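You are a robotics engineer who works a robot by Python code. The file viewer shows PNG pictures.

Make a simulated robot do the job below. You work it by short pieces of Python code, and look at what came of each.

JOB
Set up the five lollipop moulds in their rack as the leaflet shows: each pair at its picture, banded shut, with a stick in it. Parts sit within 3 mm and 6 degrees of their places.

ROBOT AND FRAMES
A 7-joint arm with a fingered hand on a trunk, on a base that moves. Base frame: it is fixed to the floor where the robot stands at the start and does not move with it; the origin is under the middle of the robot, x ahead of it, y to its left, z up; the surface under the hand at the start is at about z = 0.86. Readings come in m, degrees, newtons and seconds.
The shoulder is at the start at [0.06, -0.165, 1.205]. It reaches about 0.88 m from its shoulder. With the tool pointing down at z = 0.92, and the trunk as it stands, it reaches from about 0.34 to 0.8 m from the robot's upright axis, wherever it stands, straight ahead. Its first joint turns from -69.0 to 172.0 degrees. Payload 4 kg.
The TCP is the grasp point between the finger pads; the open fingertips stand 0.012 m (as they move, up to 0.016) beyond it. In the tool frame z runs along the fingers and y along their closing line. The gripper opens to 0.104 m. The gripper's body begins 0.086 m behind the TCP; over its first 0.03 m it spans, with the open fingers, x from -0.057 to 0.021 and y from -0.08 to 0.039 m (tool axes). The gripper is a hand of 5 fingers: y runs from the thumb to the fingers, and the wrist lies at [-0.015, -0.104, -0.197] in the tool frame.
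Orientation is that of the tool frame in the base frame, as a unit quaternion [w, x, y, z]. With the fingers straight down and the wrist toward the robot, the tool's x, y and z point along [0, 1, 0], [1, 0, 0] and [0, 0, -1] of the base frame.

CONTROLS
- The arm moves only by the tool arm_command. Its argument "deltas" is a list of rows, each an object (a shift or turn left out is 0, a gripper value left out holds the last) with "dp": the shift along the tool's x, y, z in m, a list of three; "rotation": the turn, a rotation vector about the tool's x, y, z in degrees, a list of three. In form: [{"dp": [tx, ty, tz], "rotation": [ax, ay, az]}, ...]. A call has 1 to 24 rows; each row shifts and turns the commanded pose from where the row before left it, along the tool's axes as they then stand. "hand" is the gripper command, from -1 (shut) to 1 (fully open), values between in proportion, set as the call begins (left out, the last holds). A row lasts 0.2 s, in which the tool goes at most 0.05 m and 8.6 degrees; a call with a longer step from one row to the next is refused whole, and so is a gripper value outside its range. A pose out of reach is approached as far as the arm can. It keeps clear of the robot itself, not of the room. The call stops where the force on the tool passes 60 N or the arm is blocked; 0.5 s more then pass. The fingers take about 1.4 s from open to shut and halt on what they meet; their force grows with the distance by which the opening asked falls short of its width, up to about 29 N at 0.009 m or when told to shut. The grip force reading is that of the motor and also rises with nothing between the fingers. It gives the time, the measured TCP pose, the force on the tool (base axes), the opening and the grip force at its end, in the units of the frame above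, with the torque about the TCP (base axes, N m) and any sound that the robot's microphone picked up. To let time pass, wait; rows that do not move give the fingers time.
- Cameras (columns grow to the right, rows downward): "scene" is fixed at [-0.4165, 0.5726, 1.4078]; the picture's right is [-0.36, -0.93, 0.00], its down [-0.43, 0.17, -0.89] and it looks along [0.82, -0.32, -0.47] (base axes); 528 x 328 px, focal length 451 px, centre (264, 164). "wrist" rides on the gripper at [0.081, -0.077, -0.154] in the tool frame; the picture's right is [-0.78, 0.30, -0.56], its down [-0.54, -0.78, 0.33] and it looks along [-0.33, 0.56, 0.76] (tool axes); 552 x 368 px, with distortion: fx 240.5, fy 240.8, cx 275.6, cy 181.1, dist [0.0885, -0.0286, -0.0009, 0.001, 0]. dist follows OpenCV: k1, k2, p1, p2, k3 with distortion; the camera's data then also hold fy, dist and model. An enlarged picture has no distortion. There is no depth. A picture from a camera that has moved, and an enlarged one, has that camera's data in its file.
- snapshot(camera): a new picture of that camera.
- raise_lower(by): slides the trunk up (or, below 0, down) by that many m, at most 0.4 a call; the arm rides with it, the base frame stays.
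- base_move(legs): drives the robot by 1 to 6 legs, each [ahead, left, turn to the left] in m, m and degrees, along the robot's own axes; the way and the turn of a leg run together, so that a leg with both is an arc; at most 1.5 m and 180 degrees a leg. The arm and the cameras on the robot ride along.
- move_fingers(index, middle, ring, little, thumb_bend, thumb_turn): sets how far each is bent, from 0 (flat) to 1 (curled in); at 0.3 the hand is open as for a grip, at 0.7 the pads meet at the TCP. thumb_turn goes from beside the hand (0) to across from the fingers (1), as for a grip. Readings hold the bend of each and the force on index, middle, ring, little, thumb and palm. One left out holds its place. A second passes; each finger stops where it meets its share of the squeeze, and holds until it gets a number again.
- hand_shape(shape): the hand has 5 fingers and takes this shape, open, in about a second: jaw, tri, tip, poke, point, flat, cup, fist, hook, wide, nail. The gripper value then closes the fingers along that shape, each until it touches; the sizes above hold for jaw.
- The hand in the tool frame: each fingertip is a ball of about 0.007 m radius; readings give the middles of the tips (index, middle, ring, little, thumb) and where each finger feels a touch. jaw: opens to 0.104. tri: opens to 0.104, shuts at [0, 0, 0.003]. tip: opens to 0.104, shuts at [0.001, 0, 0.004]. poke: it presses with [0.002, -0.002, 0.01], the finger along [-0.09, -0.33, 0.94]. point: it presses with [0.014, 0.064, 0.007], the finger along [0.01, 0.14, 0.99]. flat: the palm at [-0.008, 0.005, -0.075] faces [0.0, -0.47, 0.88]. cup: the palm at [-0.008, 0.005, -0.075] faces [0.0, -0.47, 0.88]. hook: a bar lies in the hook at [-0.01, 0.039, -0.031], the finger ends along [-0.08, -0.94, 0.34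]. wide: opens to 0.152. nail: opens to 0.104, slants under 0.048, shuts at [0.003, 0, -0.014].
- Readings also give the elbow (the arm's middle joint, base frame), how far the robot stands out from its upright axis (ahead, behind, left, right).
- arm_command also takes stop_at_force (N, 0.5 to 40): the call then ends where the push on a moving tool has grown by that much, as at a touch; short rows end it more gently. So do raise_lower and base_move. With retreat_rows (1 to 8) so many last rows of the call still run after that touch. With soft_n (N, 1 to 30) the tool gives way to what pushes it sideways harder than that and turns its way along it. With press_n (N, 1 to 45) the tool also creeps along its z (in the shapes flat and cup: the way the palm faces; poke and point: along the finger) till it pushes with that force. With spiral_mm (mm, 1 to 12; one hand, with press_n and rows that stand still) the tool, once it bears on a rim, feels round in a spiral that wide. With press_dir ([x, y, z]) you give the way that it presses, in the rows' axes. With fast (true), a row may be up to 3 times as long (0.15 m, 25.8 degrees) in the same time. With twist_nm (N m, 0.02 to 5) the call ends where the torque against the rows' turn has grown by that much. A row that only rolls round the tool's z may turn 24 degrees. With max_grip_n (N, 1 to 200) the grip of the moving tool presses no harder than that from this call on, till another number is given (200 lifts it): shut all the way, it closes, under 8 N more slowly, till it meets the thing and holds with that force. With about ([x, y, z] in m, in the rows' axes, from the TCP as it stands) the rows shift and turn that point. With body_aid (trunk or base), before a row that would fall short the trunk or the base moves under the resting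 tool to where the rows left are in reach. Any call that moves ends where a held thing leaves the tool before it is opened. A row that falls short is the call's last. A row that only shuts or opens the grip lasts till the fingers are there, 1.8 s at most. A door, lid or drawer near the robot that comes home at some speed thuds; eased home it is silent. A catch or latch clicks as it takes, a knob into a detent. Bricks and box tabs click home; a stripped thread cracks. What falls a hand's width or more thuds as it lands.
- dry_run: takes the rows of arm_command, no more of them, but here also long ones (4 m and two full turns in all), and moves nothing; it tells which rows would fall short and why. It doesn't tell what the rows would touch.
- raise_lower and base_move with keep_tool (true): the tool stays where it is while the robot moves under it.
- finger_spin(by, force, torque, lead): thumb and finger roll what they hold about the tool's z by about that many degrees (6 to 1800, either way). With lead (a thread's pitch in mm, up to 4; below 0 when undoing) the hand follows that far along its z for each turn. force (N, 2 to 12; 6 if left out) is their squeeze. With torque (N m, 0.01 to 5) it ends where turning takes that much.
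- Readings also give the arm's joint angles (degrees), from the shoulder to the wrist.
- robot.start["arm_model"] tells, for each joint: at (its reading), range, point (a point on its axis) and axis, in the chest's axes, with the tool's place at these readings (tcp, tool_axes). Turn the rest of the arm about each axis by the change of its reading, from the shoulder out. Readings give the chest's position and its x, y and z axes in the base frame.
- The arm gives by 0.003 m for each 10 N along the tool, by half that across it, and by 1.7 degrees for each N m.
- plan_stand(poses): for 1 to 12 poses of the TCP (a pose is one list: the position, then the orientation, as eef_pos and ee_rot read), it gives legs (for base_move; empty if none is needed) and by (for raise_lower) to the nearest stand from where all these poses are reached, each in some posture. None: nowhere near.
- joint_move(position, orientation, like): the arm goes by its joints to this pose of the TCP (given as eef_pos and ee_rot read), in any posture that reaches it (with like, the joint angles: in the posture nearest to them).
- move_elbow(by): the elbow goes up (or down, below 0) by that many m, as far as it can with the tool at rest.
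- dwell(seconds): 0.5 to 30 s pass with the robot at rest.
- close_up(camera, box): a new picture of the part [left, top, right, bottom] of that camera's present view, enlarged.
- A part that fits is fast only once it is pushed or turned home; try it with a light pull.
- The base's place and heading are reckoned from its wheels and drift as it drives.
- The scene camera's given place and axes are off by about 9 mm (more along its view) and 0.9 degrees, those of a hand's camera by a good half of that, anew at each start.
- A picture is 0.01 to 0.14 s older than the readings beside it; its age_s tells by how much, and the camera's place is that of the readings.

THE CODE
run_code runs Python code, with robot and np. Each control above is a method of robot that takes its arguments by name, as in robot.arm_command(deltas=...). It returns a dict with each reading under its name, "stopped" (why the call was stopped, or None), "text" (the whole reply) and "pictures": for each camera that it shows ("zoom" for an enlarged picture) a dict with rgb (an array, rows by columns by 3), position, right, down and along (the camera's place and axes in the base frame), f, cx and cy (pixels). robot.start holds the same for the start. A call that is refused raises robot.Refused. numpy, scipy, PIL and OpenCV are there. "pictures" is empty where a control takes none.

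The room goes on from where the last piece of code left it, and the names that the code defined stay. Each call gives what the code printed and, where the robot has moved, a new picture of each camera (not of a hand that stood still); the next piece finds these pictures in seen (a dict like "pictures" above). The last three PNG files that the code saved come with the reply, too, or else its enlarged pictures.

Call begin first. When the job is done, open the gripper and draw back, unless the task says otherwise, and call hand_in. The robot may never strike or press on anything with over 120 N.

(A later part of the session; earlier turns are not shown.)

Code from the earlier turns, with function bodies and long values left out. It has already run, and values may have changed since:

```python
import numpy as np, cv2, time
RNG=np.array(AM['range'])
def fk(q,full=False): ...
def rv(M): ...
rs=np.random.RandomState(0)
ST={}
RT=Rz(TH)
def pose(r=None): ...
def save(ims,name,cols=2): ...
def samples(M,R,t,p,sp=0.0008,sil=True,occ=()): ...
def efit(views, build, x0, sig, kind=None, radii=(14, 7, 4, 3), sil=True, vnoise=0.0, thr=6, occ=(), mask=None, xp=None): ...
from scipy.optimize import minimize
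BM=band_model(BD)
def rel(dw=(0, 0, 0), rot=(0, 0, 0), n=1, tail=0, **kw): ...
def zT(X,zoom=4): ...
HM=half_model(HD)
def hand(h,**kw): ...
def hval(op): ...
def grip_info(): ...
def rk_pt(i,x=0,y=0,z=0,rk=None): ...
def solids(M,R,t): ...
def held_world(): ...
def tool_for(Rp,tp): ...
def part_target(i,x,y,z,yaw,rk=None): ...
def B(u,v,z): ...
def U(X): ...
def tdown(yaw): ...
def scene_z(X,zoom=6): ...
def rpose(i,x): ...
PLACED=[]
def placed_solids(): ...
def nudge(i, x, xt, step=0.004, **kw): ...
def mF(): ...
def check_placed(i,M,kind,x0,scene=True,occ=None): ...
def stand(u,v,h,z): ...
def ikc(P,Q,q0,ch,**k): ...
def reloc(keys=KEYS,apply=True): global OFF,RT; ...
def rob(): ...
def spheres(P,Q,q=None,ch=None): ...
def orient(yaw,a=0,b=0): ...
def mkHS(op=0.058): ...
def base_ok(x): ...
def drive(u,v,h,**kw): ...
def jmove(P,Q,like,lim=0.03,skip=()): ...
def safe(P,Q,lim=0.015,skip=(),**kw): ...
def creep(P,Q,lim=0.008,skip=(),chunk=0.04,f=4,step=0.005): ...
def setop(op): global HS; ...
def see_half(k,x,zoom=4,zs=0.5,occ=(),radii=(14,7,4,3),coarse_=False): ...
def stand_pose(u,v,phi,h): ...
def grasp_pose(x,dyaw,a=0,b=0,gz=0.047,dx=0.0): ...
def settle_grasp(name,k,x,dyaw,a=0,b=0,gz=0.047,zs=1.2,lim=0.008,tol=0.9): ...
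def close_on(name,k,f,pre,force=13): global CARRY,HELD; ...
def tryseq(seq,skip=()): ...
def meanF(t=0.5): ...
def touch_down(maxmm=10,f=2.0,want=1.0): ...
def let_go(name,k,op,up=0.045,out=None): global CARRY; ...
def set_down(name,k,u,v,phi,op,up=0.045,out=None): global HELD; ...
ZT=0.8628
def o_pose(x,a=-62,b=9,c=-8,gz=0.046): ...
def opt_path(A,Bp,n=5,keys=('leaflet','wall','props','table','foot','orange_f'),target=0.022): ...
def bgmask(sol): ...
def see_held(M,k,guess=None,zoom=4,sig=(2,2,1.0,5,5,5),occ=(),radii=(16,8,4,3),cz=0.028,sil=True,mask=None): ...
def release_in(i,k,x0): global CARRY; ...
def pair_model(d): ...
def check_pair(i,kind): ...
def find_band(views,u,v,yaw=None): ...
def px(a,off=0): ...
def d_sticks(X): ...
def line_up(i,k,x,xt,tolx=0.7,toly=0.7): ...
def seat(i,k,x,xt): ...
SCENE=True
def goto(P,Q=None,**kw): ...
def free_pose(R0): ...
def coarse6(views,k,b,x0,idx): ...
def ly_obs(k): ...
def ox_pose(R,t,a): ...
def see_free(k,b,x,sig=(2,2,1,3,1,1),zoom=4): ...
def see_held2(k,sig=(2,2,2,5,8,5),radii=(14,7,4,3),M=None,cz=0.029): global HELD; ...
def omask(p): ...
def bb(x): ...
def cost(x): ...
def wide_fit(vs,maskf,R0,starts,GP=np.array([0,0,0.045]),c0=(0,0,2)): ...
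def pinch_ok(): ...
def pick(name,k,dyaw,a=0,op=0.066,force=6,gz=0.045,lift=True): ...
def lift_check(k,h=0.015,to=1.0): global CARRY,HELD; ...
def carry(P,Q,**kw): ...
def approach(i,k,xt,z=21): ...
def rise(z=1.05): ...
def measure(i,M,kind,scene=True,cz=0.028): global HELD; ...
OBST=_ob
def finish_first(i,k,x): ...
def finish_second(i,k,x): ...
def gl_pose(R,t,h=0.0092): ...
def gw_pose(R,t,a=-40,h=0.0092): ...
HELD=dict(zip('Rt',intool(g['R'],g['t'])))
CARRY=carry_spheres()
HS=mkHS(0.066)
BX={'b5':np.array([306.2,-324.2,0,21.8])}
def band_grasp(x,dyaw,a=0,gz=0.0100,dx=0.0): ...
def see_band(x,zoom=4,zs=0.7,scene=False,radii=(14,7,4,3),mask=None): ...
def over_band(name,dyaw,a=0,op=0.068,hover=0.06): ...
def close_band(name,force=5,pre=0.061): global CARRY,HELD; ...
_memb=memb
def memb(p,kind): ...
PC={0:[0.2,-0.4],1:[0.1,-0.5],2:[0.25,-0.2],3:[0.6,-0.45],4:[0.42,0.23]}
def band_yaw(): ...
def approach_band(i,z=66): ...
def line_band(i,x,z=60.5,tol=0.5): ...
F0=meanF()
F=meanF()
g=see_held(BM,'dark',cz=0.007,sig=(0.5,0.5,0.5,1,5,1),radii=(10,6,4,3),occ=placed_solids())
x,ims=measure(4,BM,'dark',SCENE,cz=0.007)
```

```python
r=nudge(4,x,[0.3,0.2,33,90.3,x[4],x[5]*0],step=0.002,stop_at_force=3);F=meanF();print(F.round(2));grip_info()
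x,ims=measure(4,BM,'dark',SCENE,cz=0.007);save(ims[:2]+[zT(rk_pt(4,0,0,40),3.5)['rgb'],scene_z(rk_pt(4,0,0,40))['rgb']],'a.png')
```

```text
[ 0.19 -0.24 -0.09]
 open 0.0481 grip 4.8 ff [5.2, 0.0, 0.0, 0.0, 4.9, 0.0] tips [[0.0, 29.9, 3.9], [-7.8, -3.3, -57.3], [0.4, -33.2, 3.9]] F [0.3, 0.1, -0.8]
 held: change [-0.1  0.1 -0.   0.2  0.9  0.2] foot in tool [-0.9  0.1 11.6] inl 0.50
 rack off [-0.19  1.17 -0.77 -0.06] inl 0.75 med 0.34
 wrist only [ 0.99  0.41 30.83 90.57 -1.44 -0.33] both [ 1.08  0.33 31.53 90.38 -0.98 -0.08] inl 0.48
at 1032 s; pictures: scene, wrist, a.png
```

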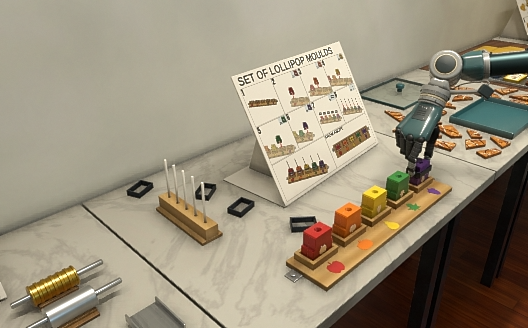

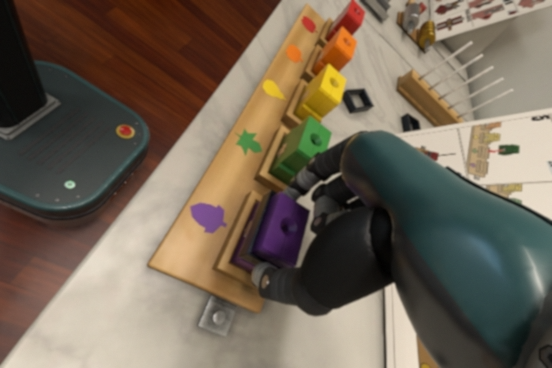

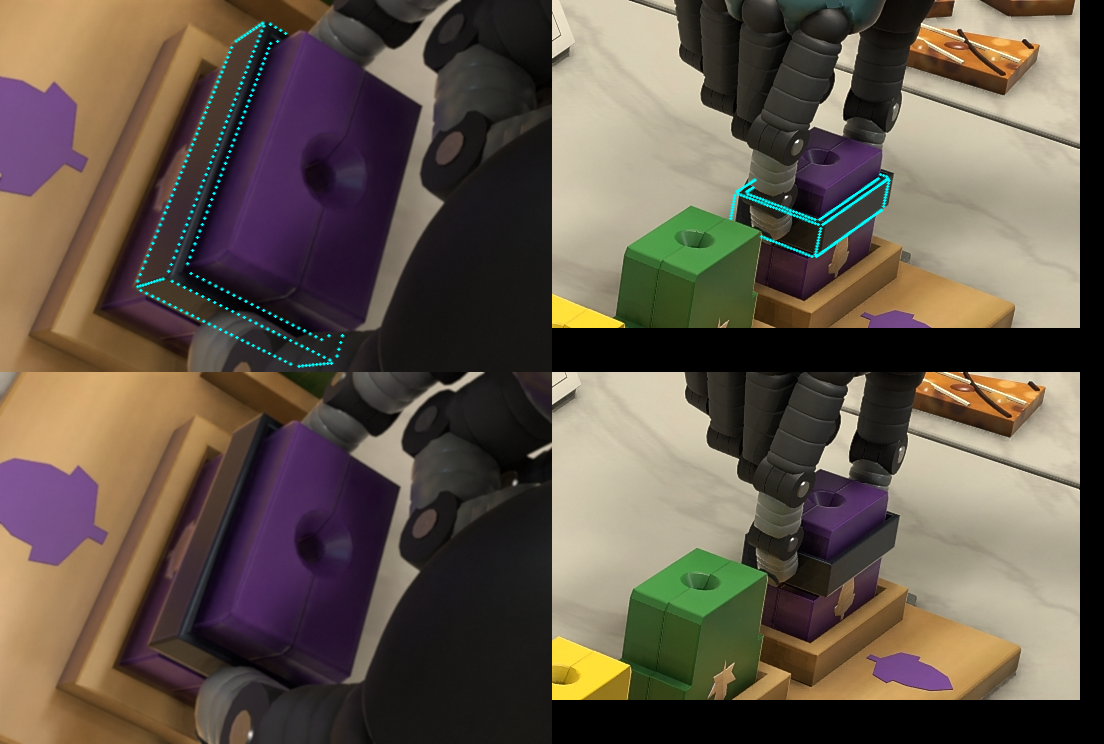

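```python
def finish_band(i,x):
    global CARRY
    r=rel([0,0,-0.008],n=8,stop_at_force=3);F=meanF();print(F.round(2),[l for l in r['text'].split('\n') if 'sound' in l or 'click' in l]);grip_info()
    x,ims=measure(i,BM,'dark',SCENE,cz=0.007)
    if x[2]>31.5: save(ims,'a.png');raise RuntimeError('not down')
    hand(hval(0.058),max_grip_n=5);setop(0.064);CARRY=None
    rel([0,0,0.045],n=6)
    f=check_placed(i,BM,'dark',[PC[i][0],PC[i][1],29.6,90,0,0]);PLACED.append((BM,i,f['x'].copy(),'dark'))
    save(f['ims']+[zT(rk_pt(i,0,0,35),4)['rgb'],scene_z(rk_pt(i,0,0,35))['rgb']],'a.png');rise(1.03);return f
f=finish_band(4,x)
```

```text
STOPPED stopped in row 7: the force on the tool changed by as much as was asked; the commanded pose now lies on the row's line, as far along as the tool got
[-0.16  0.13  0.46] []
 open 0.0485 grip 5.7 ff [5.5, 0.0, 0.0, 0.0, 5.0, 0.1] tips [[0.0, 29.9, 3.9], [-7.8, -3.3, -57.3], [0.4, -33.2, 3.9]] F [-0.8, 0.5, 0.5]
 held: change [-0.2 -0.  -0.1  0.1  1.1  0.2] foot in tool [-1.  -0.1 11.5] inl 0.55
 rack off [-0.94  1.41 -0.35 -0.14] inl 0.74 med 0.24
 wrist only [ 1.06  0.37 28.22 90.64 -1.47 -0.45] both [ 0.47 -0.68 30.2  90.37 -1.17  0.03] inl 0.50
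 rack off [-0.11  1.07 -0.01 -0.03] inl 0.76 med 0.38
 placed [ 0.07 -0.33 29.21 90.1   4.26 -0.02] inl 0.72
at 1039 s; pictures: scene, wrist, a.png
```

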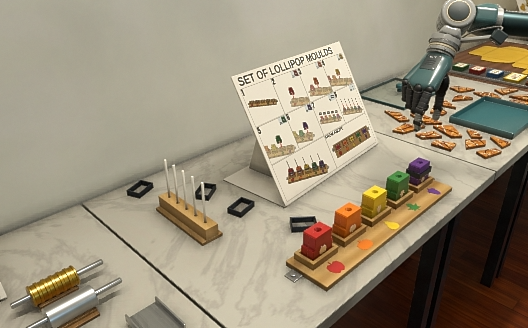

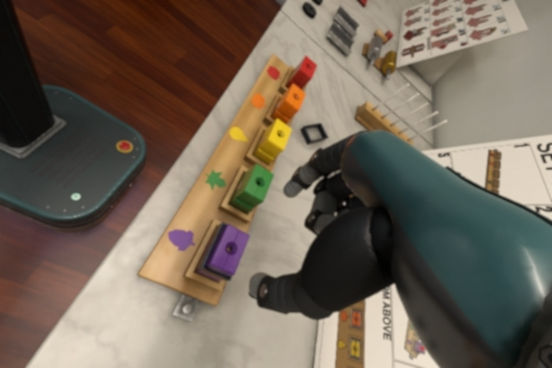

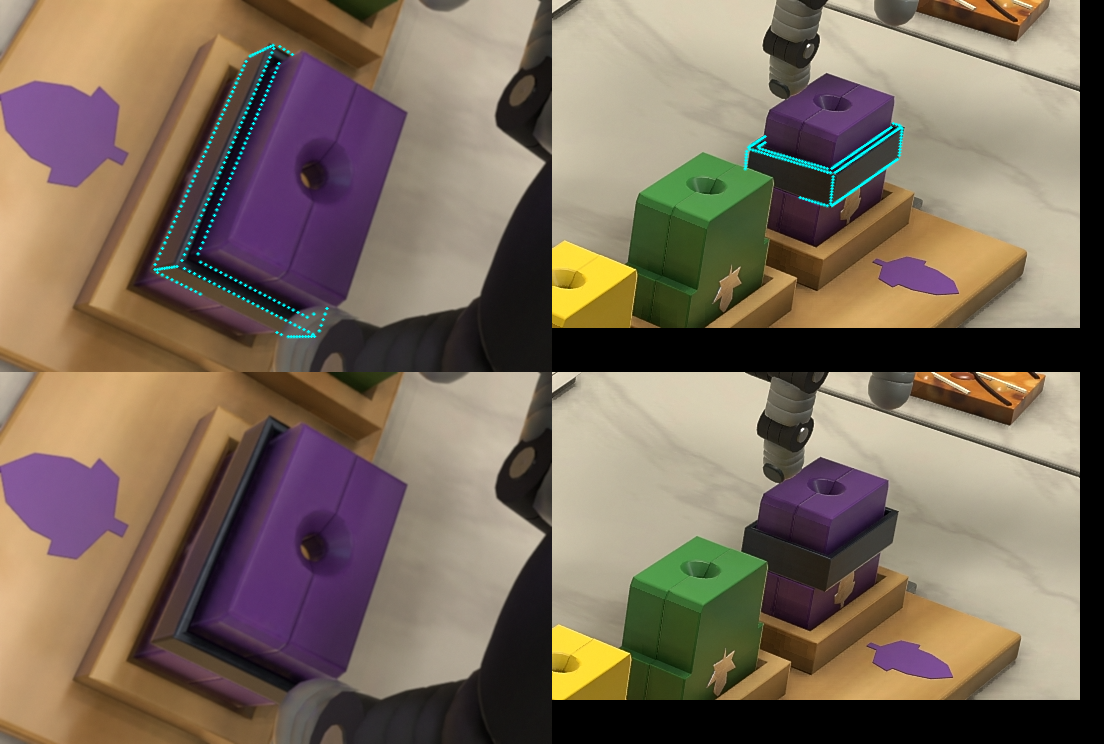

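```python
def up(im,k=2): return cv2.resize(im,None,fx=k,fy=k,interpolation=cv2.INTER_CUBIC)
def gam(im,g=0.55): return (255*(im/255.)**g).astype(np.uint8)
def draw(p,M,R,t,occ=(),k=2.5,col=(0,255,255),box=None):
    im=up(gam(p['rgb']),k);uv=samples(M,R,t,p,sp=0.002,sil=False,occ=occ)[2]
    for a in (uv+0.5)*k-0.5: cv2.circle(im,(int(round(a[0]*8)),int(round(a[1]*8))),8,col,-1,cv2.LINE_AA,3)
    return im
s=scene_z(rk_pt(4,0,0,36));occ=[s_ for M_,j,x_,k in PLACED if M_ is HM for s_ in solids(M_,*rpose(j,x_))]
for kind,sl in(('dark',True),(None,False)):
    f=efit([s],lambda x:(BM,*rpose(4,x)),[0.3,0,29.6,90,0,0],[1,1,1,1,3,3],kind,radii=(4,3,2),sil=sl,thr=3,occ=occ);print(f['x'].round(2),f['inl'])
a=draw(s,BM,*rpose(4,[0.3,0,29.6,90,0,0]),occ=occ,k=3)[150:850,450:1150];b=draw(s,BM,*rpose(4,PLACED[-1][2]),occ=occ,k=3)[150:850,450:1150]
save([a,b],'a.png')
```

```text
[-0.1  -0.11 29.71 89.56  2.81  0.21] 0.7833333333333333
[-0.03 -0.54 29.93 90.59 -0.16  0.24] 0.952513966480447
at 1039 s; pictures: a.png
```

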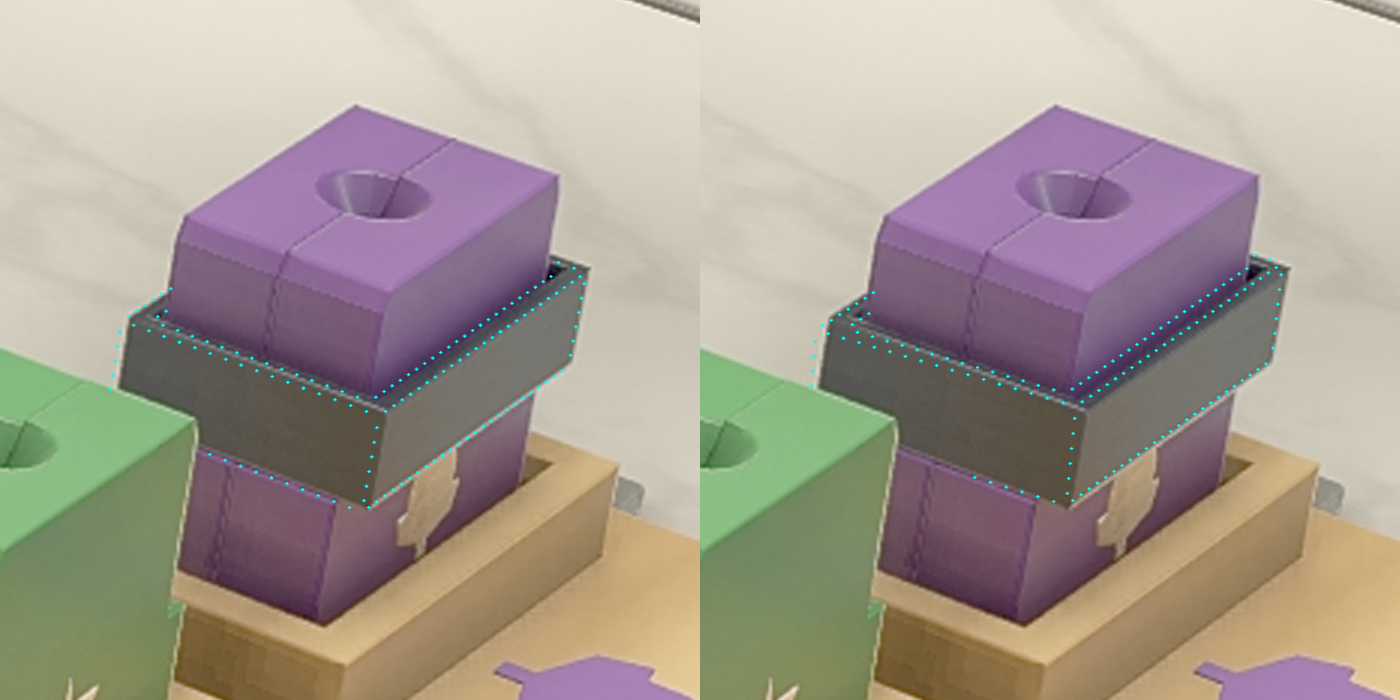

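```python
PLACED[-1]=(BM,4,f['x'].copy(),'dark')
def halves_solids(): return [s_ for M_,j,x_,k in PLACED if M_ is HM for s_ in solids(M_,*rpose(j,x_))]
def check_band(i,wrist=False):
    vs=[scene_z(rk_pt(i,0,0,36))]
    f=efit(vs,lambda x:(BM,*rpose(i,x)),[PC[i][0],PC[i][1],29.8,90,0,0],[1,1,1.5,1,3,3],None,radii=(6,4,3,2),sil=False,thr=3,occ=halves_solids())
    print(' band',i,f['x'].round(2),'inl %.2f'%f['inl']);f['raw']=vs[0]['rgb'];return f
def finish_band(i,x):
    global CARRY
    r=rel([0,0,-0.008],n=8,stop_at_force=3);F=meanF();print(F.round(2));grip_info()
    x,ims=measure(i,BM,'dark',SCENE,cz=0.007)
    if x[2]>31.5: save(ims,'a.png');raise RuntimeError('not down')
    hand(hval(0.058),max_grip_n=5);setop(0.064);CARRY=None
    rel([0,0,0.045],n=6);w=zT(rk_pt(i,0,0,35),4)['rgb'];rise(1.03)
    f=check_band(i);PLACED.append((BM,i,np.array([PC[i][0],PC[i][1],29.8,90,0,0]),'dark'));save(f['ims']+[f['raw'],w],'a.png');return f
def start_band(i,x):
    r=nudge(i,x,[PC[i][0]-0.15,PC[i][1],53,band_yaw()+0.2,0,0],step=0.001,stop_at_force=2);F=meanF();print(' F',F.round(2))
    g=see_held(BM,'dark',cz=0.007,sig=(0.5,0.5,0.5,1,5,1),radii=(10,6,4,3),occ=placed_solids())
    x,ims=measure(i,BM,'dark',SCENE,cz=0.007);save(ims[:2]+[g['z']['rgb'],scene_z(rk_pt(i,0,0,50))['rgb']],'a.png')
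    if r['stopped'] or x[2]>55 or abs(g['x'][4])>3: raise RuntimeError('caught on the top')
    r=nudge(i,x,[PC[i][0]-0.15,PC[i][1],33.5,band_yaw()+0.2,x[4],0],step=0.002,stop_at_force=3);print(' F',meanF().round(2))
    if r['stopped']: raise RuntimeError('stopped on the way')
    return x
def to_table():
    r=rel([0,0,-0.012],n=10,stop_at_force=1.5);P,Q=pose();T=np.array(ST['fingertips'])[[0,4]]@Q.T+P;print(' tips above table',((T[:,2]-ZT)*1000).round(1),bool(r['stopped']))
    rel([0,0,0.0025],n=2,tail=1)
BX.update(b1=np.array([318,108,0,50.]),b2=np.array([453.2,159.2,0,104.8]),b3=np.array([559.6,177.3,0,122.8]),b4=np.array([673.3,279.4,0,113.2]))
safe(B(0.28,0.08,1.04),tdown(60))
f=over_band('b1',0)
```

```text
band seen [315.6 107.9 863.6  50.4] inl 0.53
Traceback (most recent call last):
  File "code167", line 28, in <module>
    f=over_band('b1',0)
  File "code157", line 13, in over_band
    if f['inl']<0.6: raise RuntimeError('poor fit')
                     ^^^^^^^^^^^^^^^^^^^^^^^^^^^^^^
RuntimeError: poor fit
at 1045 s; pictures: scene, wrist, a.png
```

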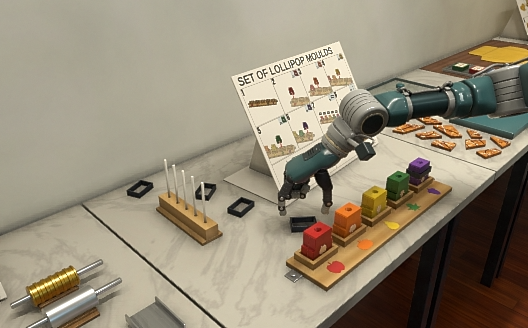

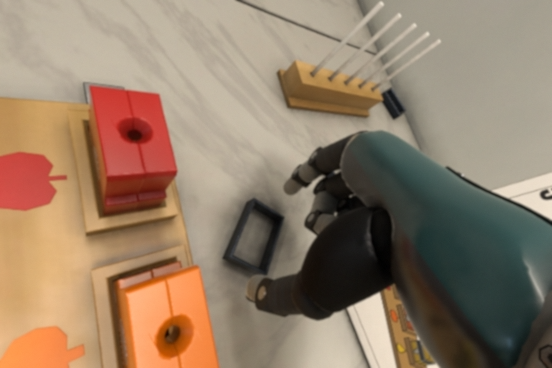

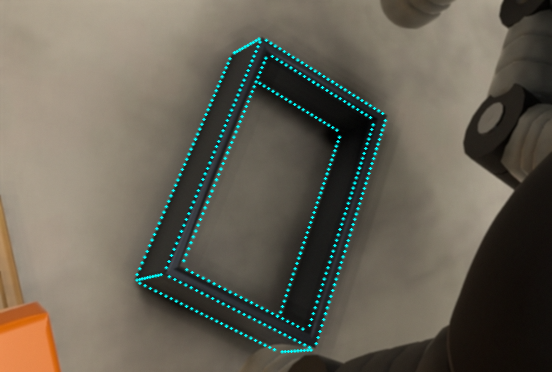

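```python
def astride(name,dyaw,a=0,lim=0.005):
    x=BX[name];P,Q=band_grasp(x,dyaw,a,gz=0.014);creep(P,Q,skip=(name,'table','foot'),lim=lim,f=3)
    for it in range(2):
        f=see_band(x,zs=1.0,radii=(10,5,3));x=f['x'].copy();P2,Q2=band_grasp(x,dyaw,a,gz=0.014);e=pose()[1].T@(P2-pose()[0])*1000;print(' err tool',e.round(1))
        if f['inl']<0.35: save(f['ims'],'a.png');raise RuntimeError('poor fit')
        if np.linalg.norm(e[:2])<1.0: break
        goto(P2,Q2,stop_at_force=3)
    save(f['ims'],'a.png');BX[name]=x;return f
def over_band(name,dyaw,a=0,op=0.068,hover=0.06):
    x=BX[name];setop(op);P,Q=band_grasp(x,dyaw,a)
    safe(P+[0,0,hover],Q,step=0.025,lim=0.008)
    safe(P+[0,0,0.025],Q,step=0.012,lim=0.008,skip=(name,))
    f=see_band(x,radii=(20,10,5,3));save(f['ims'],'a.png')
    if f['inl']<0.4: raise RuntimeError('poor fit')
    BX[name]=f['x'].copy();return astride(name,dyaw,a)
BX['b1']=np.array([315.6,107.9,863.6,50.4])
f=astride('b1',0);to_table();g=close_band('b1')
```

```text
crept to [0.3165 0.1097 0.88  ] q [53.3, 26.6, -76.8, 94.0, 46.6, -52.0, 17.9] {'rack': 0.014, 'mould1': 0.026}
 band seen [316.3 109.1 862.9  50.5] inl 0.53
 err tool [-0.3 -0.6  0.1]
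STOPPED stopped in row 10: the force on the tool changed by as much as was asked; the commanded pose now lies on the row's line, as far along as the tool got
 tips above table [3.9 5. ] True
 band seen [316.9 109.1 863.6  50.4] inl 0.51
 open 0.0491 grip 4.4 ff [4.6, 0.0, 0.0, 0.1, 4.7, 0.1] tips [[0.4, 30.1, 4.0], [-8.1, -3.6, -50.7], [0.2, -33.1, 3.5]] F [0.0, -1.1, 0.2]
 touch [[0.0004, 0.0261, 0.0033], None, None, None, [0.0003, -0.0265, 0.003]]
 held: change [-0.4 -0.4  0.5 -0.3 -1.8 -0.1] foot in tool [-0.5 -0.8 10.7] inl 0.60
 open 0.0491 grip 4.7 ff [4.7, 0.0, 0.0, 0.0, 4.7, 0.0] tips [[0.4, 30.1, 4.0], [-7.7, -3.3, -57.1], [0.2, -33.1, 3.5]] F [0.2, -1.2, -1.4]
 held: change [-0.3  0.5  0.5 -0.5 -0.4 -0.3] foot in tool [-0.9 -0.2 11.2] inl 0.80
[[ 0.011  0.999  0.039]
 [ 1.    -0.011 -0.013]
 [-0.013  0.039 -0.999]]
at 1055 s; pictures: scene, wrist, a.png
```

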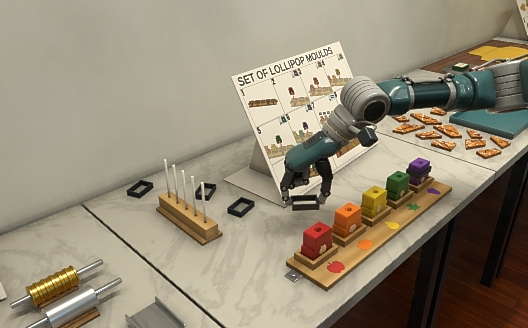

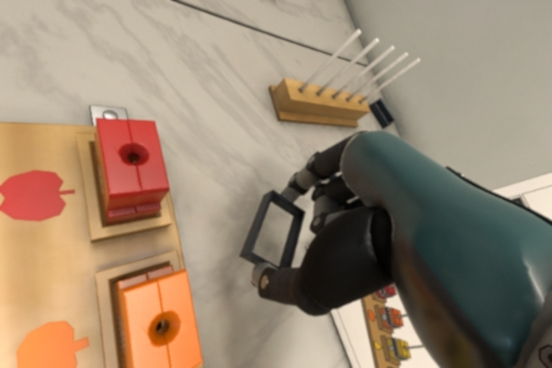

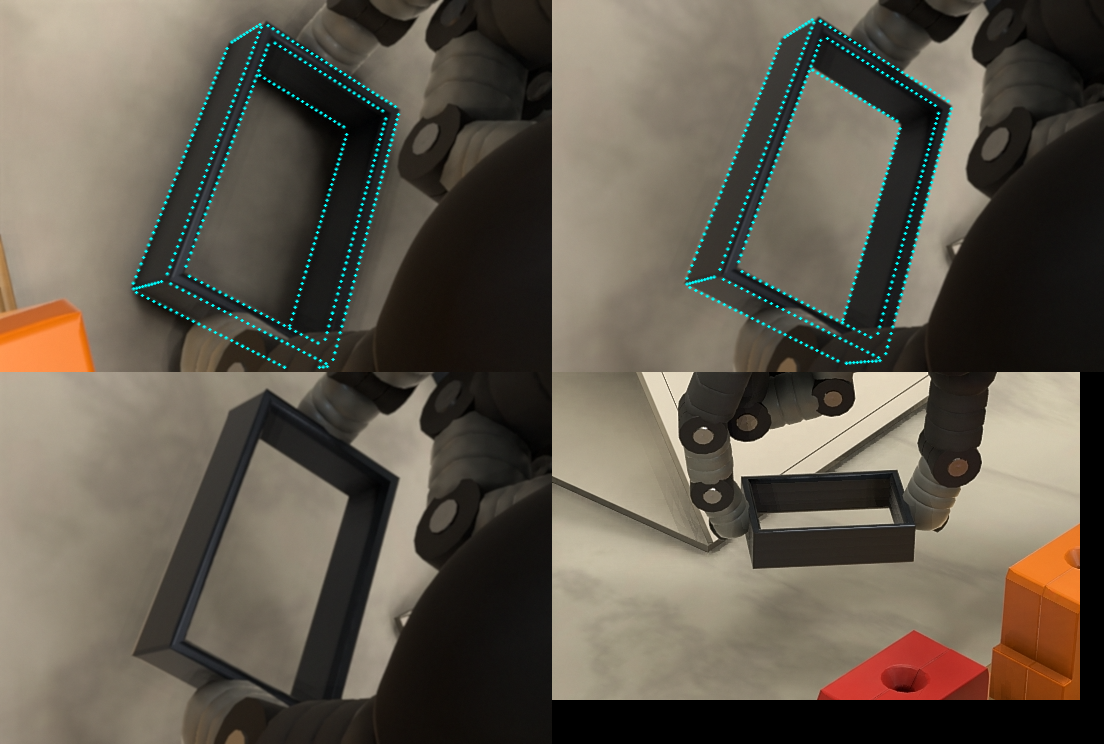

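```python
rise(1.0);x=approach_band(3);x=line_band(3,x)
```

```text
held: change [-0.1  0.   0.2 -0.1 -0.1 -0. ] foot in tool [-1.  -0.2 11.4] inl 0.76
 rack off [-0.01  0.72 -1.09 -0.15] inl 0.86 med 0.30
 wrist only [ 1.1  -0.61 66.26 89.88  0.1  -0.51] both [ 0.9  -1.03 66.75 89.78  0.23 -0.13] inl 0.69
 held: change [-0.1  0.1  0.1  0.   0.  -0. ] foot in tool [-1.1 -0.1 11.5] inl 0.75
 rack off [ 0.49  0.98 -0.5   0.04] inl 0.85 med 0.34
 wrist only [ 0.56 -0.86 60.35 90.43  0.15  0.18] both [ 0.36 -1.24 60.84 90.34  0.34  0.47] inl 0.66
 held: change [-0.   0.   0.1 -0.  -0.  -0. ] foot in tool [-1.1 -0.  11.6] inl 0.76
 rack off [ 0.64  2.45 -0.78 -0.07] inl 0.82 med 0.29
 wrist only [ 1.04  0.78 58.66 90.53 -0.36 -0.47] both [ 0.81  0.3  59.36 90.4  -0.16 -0.11] inl 0.66
 held: change [-0.  0.  0. -0.  0.  0.] foot in tool [-1.1 -0.  11.6] inl 0.76
 rack off [-0.36  0.78 -0.03 -0.03] inl 0.85 med 0.31
 wrist only [ 0.69  0.01 59.67 90.47 -0.35 -0.48] both [ 0.4  -0.51 60.41 90.41 -0.11 -0.22] inl 0.66
at 1063 s; pictures: scene, wrist, a.png
```

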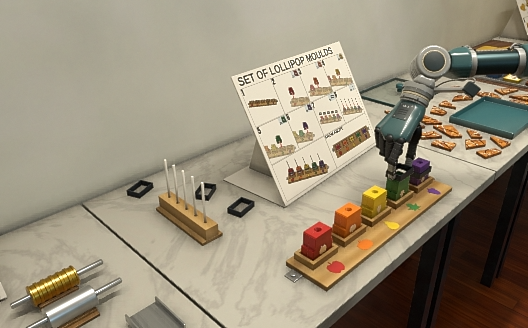

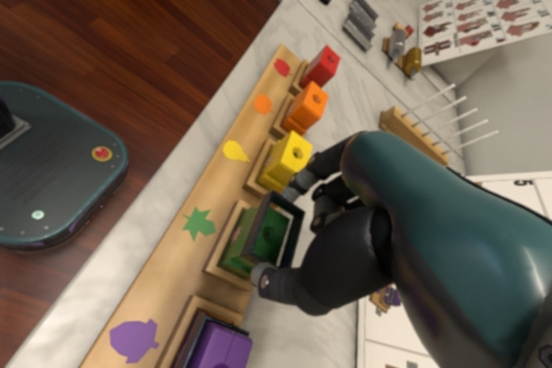

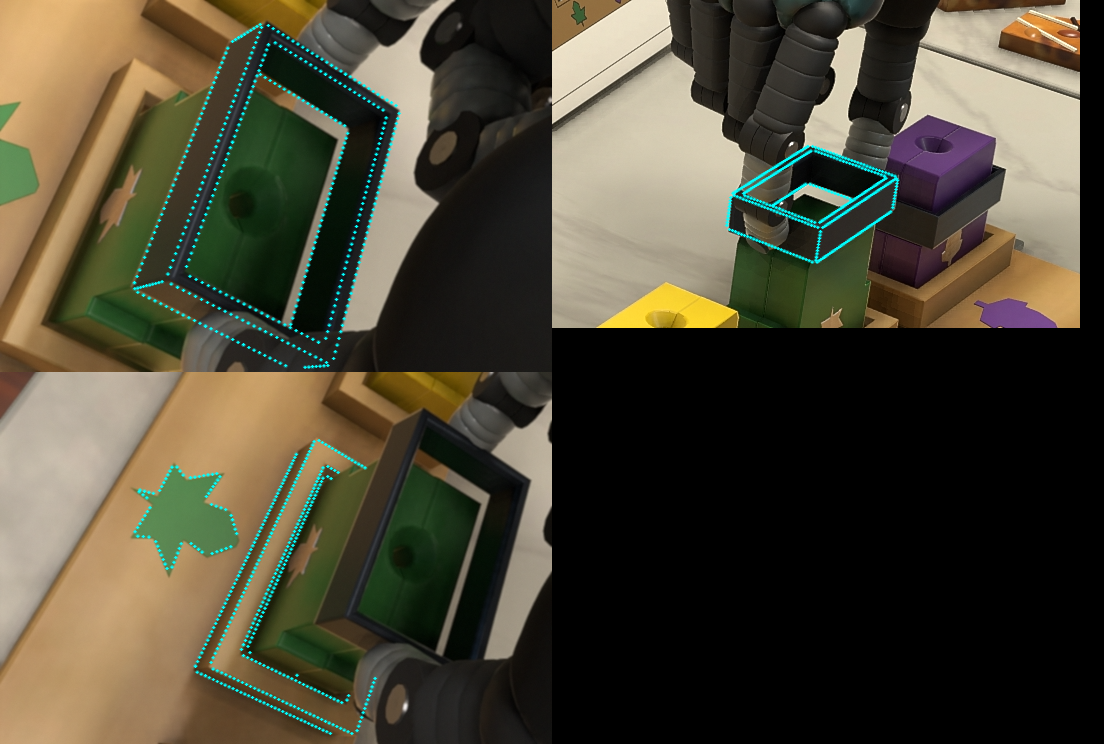

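```python
x=start_band(3,x);f=finish_band(3,x)
```

```text
F [ 0.23  0.35 -0.43]
 held: change [ 0.1  0.  -0.1  0.1 -1.5  0.1] foot in tool [-1.4 -0.  11.5] inl 0.67
 held: change [ 0.   0.  -0.1  0.  -1.4  0.1] foot in tool [-1.4 -0.  11.5] inl 0.68
 rack off [ 0.43  0.4  -0.43 -0.02] inl 0.80 med 0.34
 wrist only [ 0.46 -0.08 53.58 90.02 -0.12  0.07] both [ 0.3  -0.5  54.41 89.91 -0.83  0.3 ] inl 0.66
 F [ 0.03  0.12 -0.47]
STOPPED stopped in row 7: the force on the tool changed by as much as was asked; the commanded pose now lies on the row's line, as far along as the tool got
[-0.08  0.05  0.22]
 open 0.0486 grip 4.7 ff [5.1, 0.1, 0.1, 0.0, 4.8, 0.1] tips [[-0.1, 30.5, 4.0], [-7.7, -3.3, -57.1], [0.2, -33.1, 3.5]] F [-0.4, 1.3, 0.3]
 held: change [-0.2 -0.  -0.1 -0.3  0.5  0. ] foot in tool [-1.2  0.  11.5] inl 0.59
 rack off [-0.04  0.15 -0.26  0.04] inl 0.79 med 0.32
 wrist only [ 1.07 -0.25 28.5  90.41 -0.19 -0.28] both [ 0.66 -0.85 30.01 90.32  0.33 -0.22] inl 0.56
 band 3 [ 0.04 -0.88 30.19 90.06  0.79 -0.25] inl 0.76
at 1075 s; pictures: scene, wrist, a.png
```

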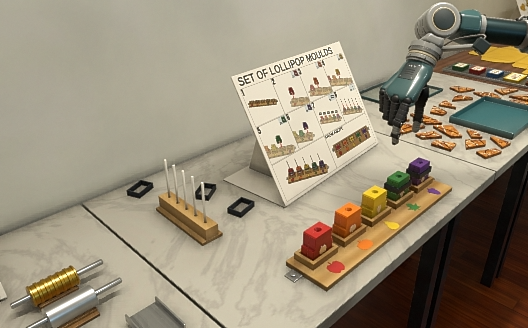

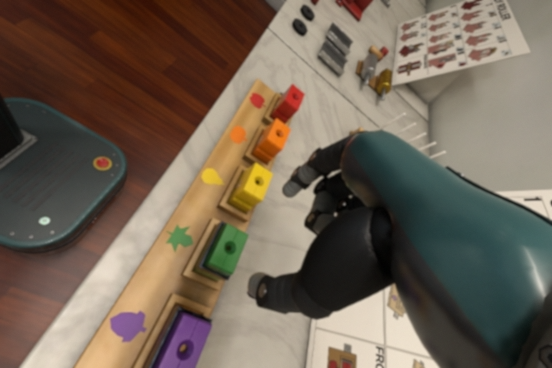

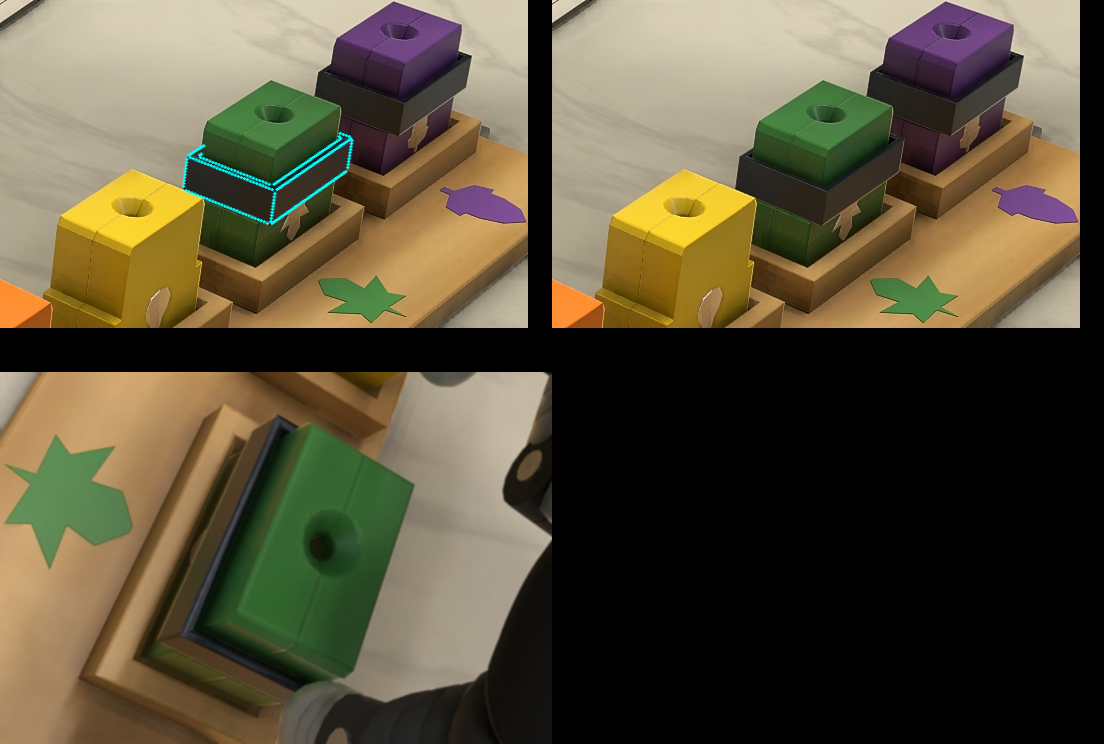

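```python
def band_search(u,v,yaw,op,amax=45,cmax=3,n=8,fixed=None,vr=(-0.1,0.45),hr=(-40,30),show=1,ur=(-0.3,-0.085)):
    global HS
    old=HS;HS=mkHS(op);C=B(u,v,ZT+0.008);out=[]
    sc_=np.r_[0.1,0.1,30,0.1,20,20,20,[40]*7]
    def un(x): return stand(*x[:4]),orient(yaw+x[6],x[4],x[5]),x[7:14]
    def eq(y):
        ch,Q,q=un(y*sc_);p,R=fk(q);return np.r_[(ch[0]+ch[1]@p-(C-Q[:,2]*0.003))*10,rv(Q.T@ch[1]@R)]
    def ds(y):
        ch,Q,q=un(y*sc_);p,R=fk(q);Pw=ch[0]+ch[1]@p;S=spheres(Pw,ch[1]@R,q,ch);X=U(S[:,:3]);zt=(S[:,:3]-Pw)@(ch[1]@R)[:,2];tip=(zt>-0.028)&(np.linalg.norm(S[:,:3]-Pw,axis=1)<0.07)
        d={k:OBST[k](X)-S[:,3] for k in OBST};d['table']=X[:,2]-ZT-S[:,3]+0.015+tip*0.1;d['foot']=d['foot']+0.012
        return d
    def cl(y):
        d=np.concatenate(list(ds(y).values()));m=d.min();return m-np.log(np.exp(-(d-m)/0.002).sum())*0.002
    bd=np.array([ur,vr,hr,(1.2,1.40),(-amax,amax),(-1,1),(-cmax,cmax)]+[(l+12,h-12) for l,h in RNG])
    if fixed is not None: bd[:4]=np.array(fixed)[:,None]+[-1e-6,1e-6]
    for i in range(n):
        x0=np.r_[rs.uniform(-0.2,-0.1),rs.uniform(0.1,0.45),rs.uniform(-20,10),1.3,rs.uniform(-amax,amax),0,0,[70,60,-80,70,70,-50,0]+rs.randn(7)*[15,15,15,15,60,30,60]];x0=np.clip(x0,bd[:,0],bd[:,1])
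        x0[7:]=ikc(C,orient(yaw,x0[4]),x0[7:],stand(*x0[:4]),marg=12)[0]
        s=minimize(lambda y:-cl(y)*30+0.02*(y[4]**2+10*y[5]**2+20*y[6]**2),x0/sc_,method='SLSQP',bounds=bd/sc_[:,None],constraints=[dict(type='eq',fun=eq),dict(type='ineq',fun=lambda y:(base_ok((y*sc_)[:3])-0.03)*10)],options=dict(maxiter=60))
        if np.abs(eq(s.x)).max()<2e-3 and base_ok(s.x[:3]*sc_[:3]).min()>0.02: out.append((cl(s.x),s.x*sc_))
    out.sort(key=lambda o:-o[0])
    for c,x in out[:show]: print('  ',x[:4].round(2),x[4:7].round(0),x[7:].round(0),{k:round(float(d.min()),3) for k,d in ds(x/sc_).items() if d.min()<0.045})
    HS=old;return out
import time;t0=time.time()
for nm in('b2','b3'):
    x=BX[nm]
    for dy,op in((0,0.066),(-90,0.048),(-180,0.066)):
        print(nm,x[3]+dy);band_search(x[0]/1000,x[1]/1000,x[3]+dy,op,n=3)
print(time.time()-t0)
```

```text
b2 104.8
   [ -0.14   0.35 -11.32   1.31] [-31.   1.  -3.] [  85.   30. -133.   67.   -1.   32.   30.] {'leaflet': 0.008, 'sticks': 0.033, 'table': 0.038, 'foot': 0.014}
b2 14.799999999999997
   [ -0.11   0.18 -11.19   1.3 ] [-19.   1.  -1.] [ 51.  11. -81.  86.  13. -76.  47.] {'leaflet': 0.044, 'table': 0.042, 'foot': 0.045}
b2 -75.2
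   [-0.09  0.36 10.82  1.33] [ 0. -1.  2.] [  45.   47.  -73.   94.   31. -101.  132.] {'leaflet': 0.021, 'sticks': 0.024, 'table': 0.044, 'foot': 0.015}
b3 122.8
   [-0.09  0.33 30.    1.24] [16.  1.  3.] [  75.   41. -125.   14.  152. -103. -124.] {'leaflet': -0.002, 'wall': 0.002, 'sticks': 0.01, 'table': 0.042, 'foot': 0.038}
b3 32.8
   [ -0.17   0.42 -16.99   1.31] [-18.  -1.   3.] [ 67.   5. -86.  25.  90. -29. -45.] {'leaflet': 0.017, 'sticks': 0.016, 'table': 0.043}
b3 -57.2
   [ -0.22   0.26 -10.83   1.27] [27.  1.  3.] [ 70.  -9. -98.  21.  44. -44. 110.] {'leaflet': 0.045, 'sticks': 0.026, 'table': 0.034, 'foot': 0.032}
5.201453924179077
at 1075 s; pictures: none, as the robot has not moved
```

```python
for st in([-0.2,0.25,0,1.285],[-0.16,0.25,0,1.285],[-0.16,0.35,0,1.285]):
    print(st)
    for nm,dy,op in(('b2',-90,0.048),('b3',-180,0.066),('b3',-90,0.048)):
        x=BX[nm];band_search(x[0]/1000,x[1]/1000,x[3]+dy,op,n=3,fixed=st)
x=BX['b4']
for dy,op in((0,0.066),(-90,0.048),(-180,0.066)):
    print('b4',x[3]+dy);band_search(x[0]/1000,x[1]/1000,x[3]+dy,op,n=6,amax=60,show=2,ur=(-0.3,0.05),hr=(-50,50))
```

```text
[-0.2, 0.25, 0, 1.285]
   [-0.2   0.25  0.    1.29] [20.  1.  3.] [ 52.  34. -64.  69.  74. -42.  12.] {'leaflet': -0.014, 'table': 0.04, 'foot': 0.036}
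   [-0.2   0.25 -0.    1.28] [27.  1.  3.] [  81.   10. -125.   52.   51.  -47.  140.] {'leaflet': 0.045, 'sticks': 0.026, 'table': 0.034, 'foot': 0.032}
   [-0.2   0.25 -0.    1.29] [-18.  -1.   3.] [  81.   12. -124.   46.   78.  -21.   14.] {'leaflet': 0.017, 'sticks': 0.016, 'table': 0.043}
[-0.16, 0.25, 0, 1.285]
   [-0.16  0.25  0.    1.28] [-19.   1.  -1.] [ 45.  28. -64.  89.  15. -73.  37.] {'leaflet': 0.044, 'table': 0.042, 'foot': 0.045}
   [-0.16  0.25  0.    1.28] [27.  1.  3.] [ 41.  11. -43.  66.  -3. -69. 102.] {'leaflet': 0.045, 'sticks': 0.026, 'table': 0.034, 'foot': 0.032}
   [-0.16  0.25 -0.    1.29] [-18.  -1.   3.] [ 70.  23. -95.  62.  48. -36.  19.] {'leaflet': 0.017, 'sticks': 0.016, 'table': 0.043}
[-0.16, 0.35, 0, 1.285]
   [-0.16  0.35  0.    1.29] [33.  1.  1.] [ 59.  50. -84.  67. 126. -33. -19.] {'leaflet': -0.017, 'table': 0.029, 'foot': 0.021}
   [-0.16  0.35 -0.    1.29] [27.  1.  3.] [ 63.  33. -87.  70.  26. -57. 124.] {'leaflet': 0.045, 'sticks': 0.026, 'table': 0.034, 'foot': 0.032}
   [-0.16  0.35  0.    1.29] [-18.  -1.   3.] [  77.   33. -108.   63.   62.  -25.   13.] {'leaflet': 0.017, 'sticks': 0.016, 'table': 0.043}
b4 113.2
   [-0.14  0.41 46.34  1.2 ] [-24.   1.  -3.] [  59.   67.  -68.   14.  137.  -81. -136.] {'leaflet': 0.04, 'wall': 0.03, 'sticks': 0.029, 'table': 0.041}
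   [-0.13  0.42 40.26  1.21] [-24.   1.  -3.] [  63.   61.  -69.   15.  133.  -80. -135.] {'leaflet': 0.037, 'wall': 0.03, 'sticks': 0.029, 'table': 0.041}
b4 23.200000000000003
   [-0.1   0.25  4.75  1.29] [-34.   1.   3.] [ 66.  -7. -84.  19.  25. -43.  24.] {'wall': 0.015, 'sticks': 0.017, 'table': 0.038}
   [-0.15  0.38  7.39  1.27] [-34.   1.   2.] [  79.    7. -135.   26.   76.  -28.   24.] {'wall': 0.015, 'sticks': 0.017, 'table': 0.038}
b4 -66.8
   [-0.09  0.21 13.69  1.27] [12.  1.  3.] [ 70.  -5. -77.  15.  31. -73. 113.] {'wall': 0.022, 'sticks': 0.021, 'table': 0.044}
   [-0.08  0.33 -0.06  1.29] [12.  1.  3.] [ 68.  -6. -86.  20.  36. -67. 110.] {'wall': 0.022, 'sticks': 0.021, 'table': 0.044}
at 1075 s; pictures: none, as the robot has not moved
```

```python
safe(B(0.22,0.0,1.1),tdown(70))
drive(-0.165,0.27,0)
safe(B(0.27,0.04,1.1),tdown(70));reloc();print(rob(),ST['chest position'])
setop(0.05)
x=BX['b2'];P,Q=band_grasp(x,-90,-19,gz=0.008)
tryseq([(B(0.33,0.17,1.07),orient(15,-10)),(P+[0,0,0.07]-RT@[0.03,0,0],Q),(P+[0,0,0.03],Q),(P,Q)],skip=('b2',))
```

```text
base at [-0.158  0.262  0.319]
reloc n=3 shift [ 1.4 -0.1  0. ] turn -0.04
[-0.1599  0.2627  0.3611] [-0.2378, 0.1964, 1.2856]
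[0.33 0.17 1.07] True [ 66.  46. -67. 127.  44. -92.  53.] {}
[0.423 0.16  0.944] True [ 60.  37. -77. 102.  26. -77.  46.] {}
[0.453 0.16  0.904] True [ 58.  34. -78.  92.  24. -70.  45.] {'table': 0.029}
[0.453 0.16  0.874] True [ 56.  33. -79.  89.  22. -67.  46.] {'table': -0.001}
at 1081 s; pictures: scene, wrist, 1928_zoom.png, 1929_zoom.png, 1930_zoom.png
```

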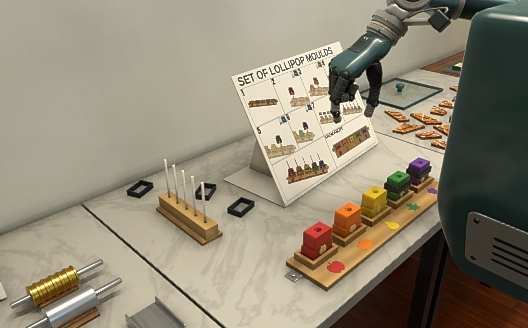

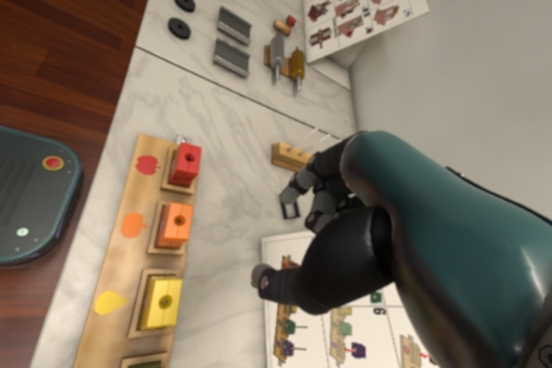

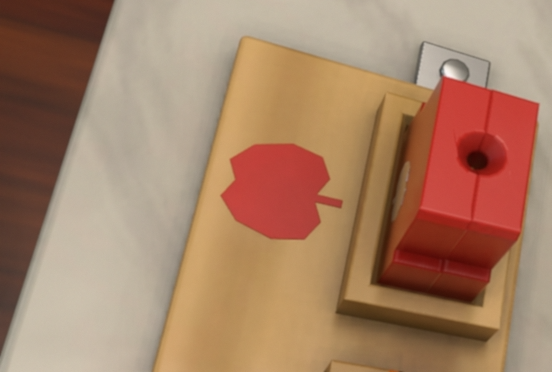

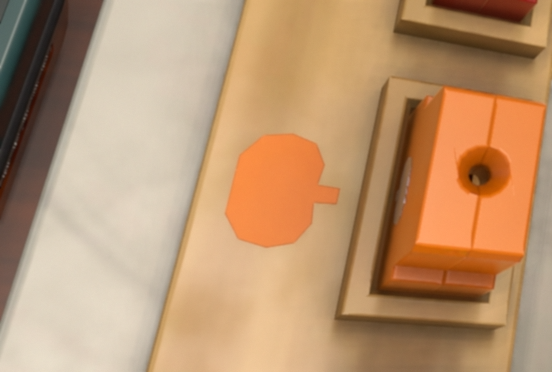

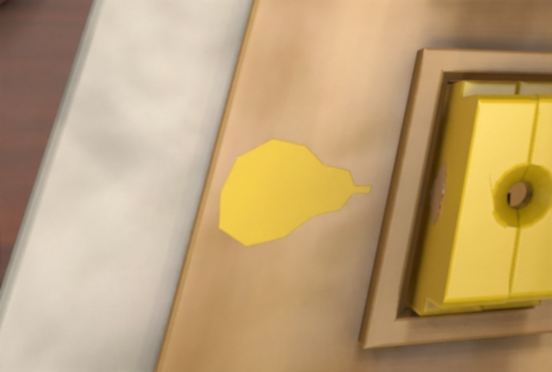

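```python
safe(B(0.33,0.17,1.07),orient(15,-10));safe(P+[0,0,0.07]-RT@[0.03,0,0],Q,step=0.025)
f=over_band('b2',-90,-19,op=0.05,hover=0.05)
X=B(BX['b2'][0]/1000,BX['b2'][1]/1000,ZT+0.007);save(f['ims']+[scene_z(X,4)['rgb']],'a.png')
```

```text
band seen [452.4 158.8 862.2 104.8] inl 0.62
 crept to [0.4534 0.159  0.8792] q [56.7, 33.4, -79.6, 90.4, 21.8, -67.9, 46.8] {}
 band seen [453.1 159.  862.  105.1] inl 0.66
 err tool [ 1.2 -0.3  0. ]
 band seen [453.2 159.5 861.9 105. ] inl 0.65
 err tool [-0.2 -0.1 -0.2]
at 1090 s; pictures: scene, wrist, a.png
```

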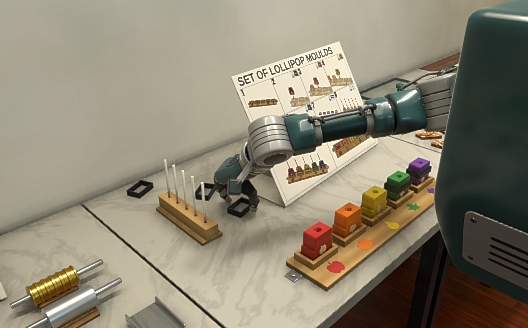

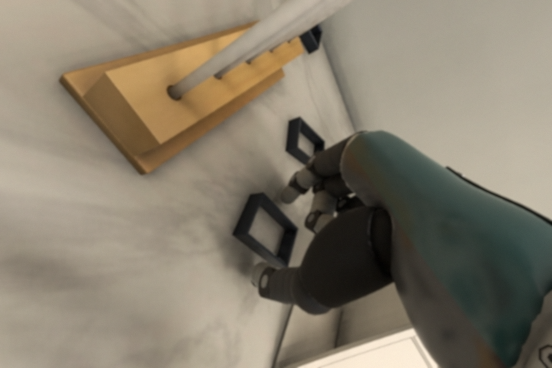

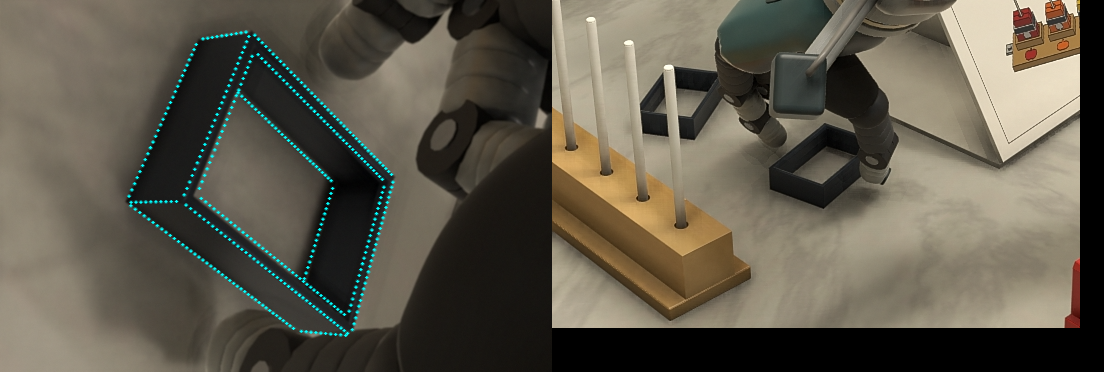

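```python
to_table();g=close_band('b2',pre=0.043);print((RT.T@held_world()[0]).round(3))
```

```text
STOPPED stopped in row 7: the force on the tool changed by as much as was asked; the commanded pose now lies on the row's line, as far along as the tool got
 tips above table [6.2 6. ] True
 band seen [453.8 158.8 863.7 105.1] inl 0.63
 open 0.0331 grip 5.5 ff [4.1, 0.1, 0.0, 0.0, 4.1, 0.0] tips [[0.6, 23.3, 3.8], [-7.8, -4.2, -51.8], [-0.3, -22.6, 2.9]] F [0.4, -0.6, 0.1]
 touch [[0.0008, 0.0179, 0.0045], None, None, None, [0.0002, -0.0165, 0.0031]]
 held: change [ 0.4  1.9  1.2 -2.2 -0.   1.1] foot in tool [ 3.4  1.8 13.3] inl 0.63
 open 0.0315 grip 5.1 ff [4.4, 0.0, 0.0, 0.1, 4.3, 0.0] tips [[-0.3, 23.1, 4.5], [-8.7, -3.5, -56.6], [-0.3, -22.6, 2.9]] F [-0.9, 0.0, 0.6]
 held: change [-0.3 -0.2 -0.2  0.7 -0.6  0.8] foot in tool [ 2.9  1.5 13.1] inl 0.72
[[ 0.949  0.032 -0.314]
 [ 0.024 -0.999 -0.03 ]
 [-0.315  0.021 -0.949]]
[[-0.238 -0.97  -0.037]
 [ 0.971 -0.239  0.001]
 [-0.01  -0.036  0.999]]
at 1097 s; pictures: scene, wrist, a.png
```

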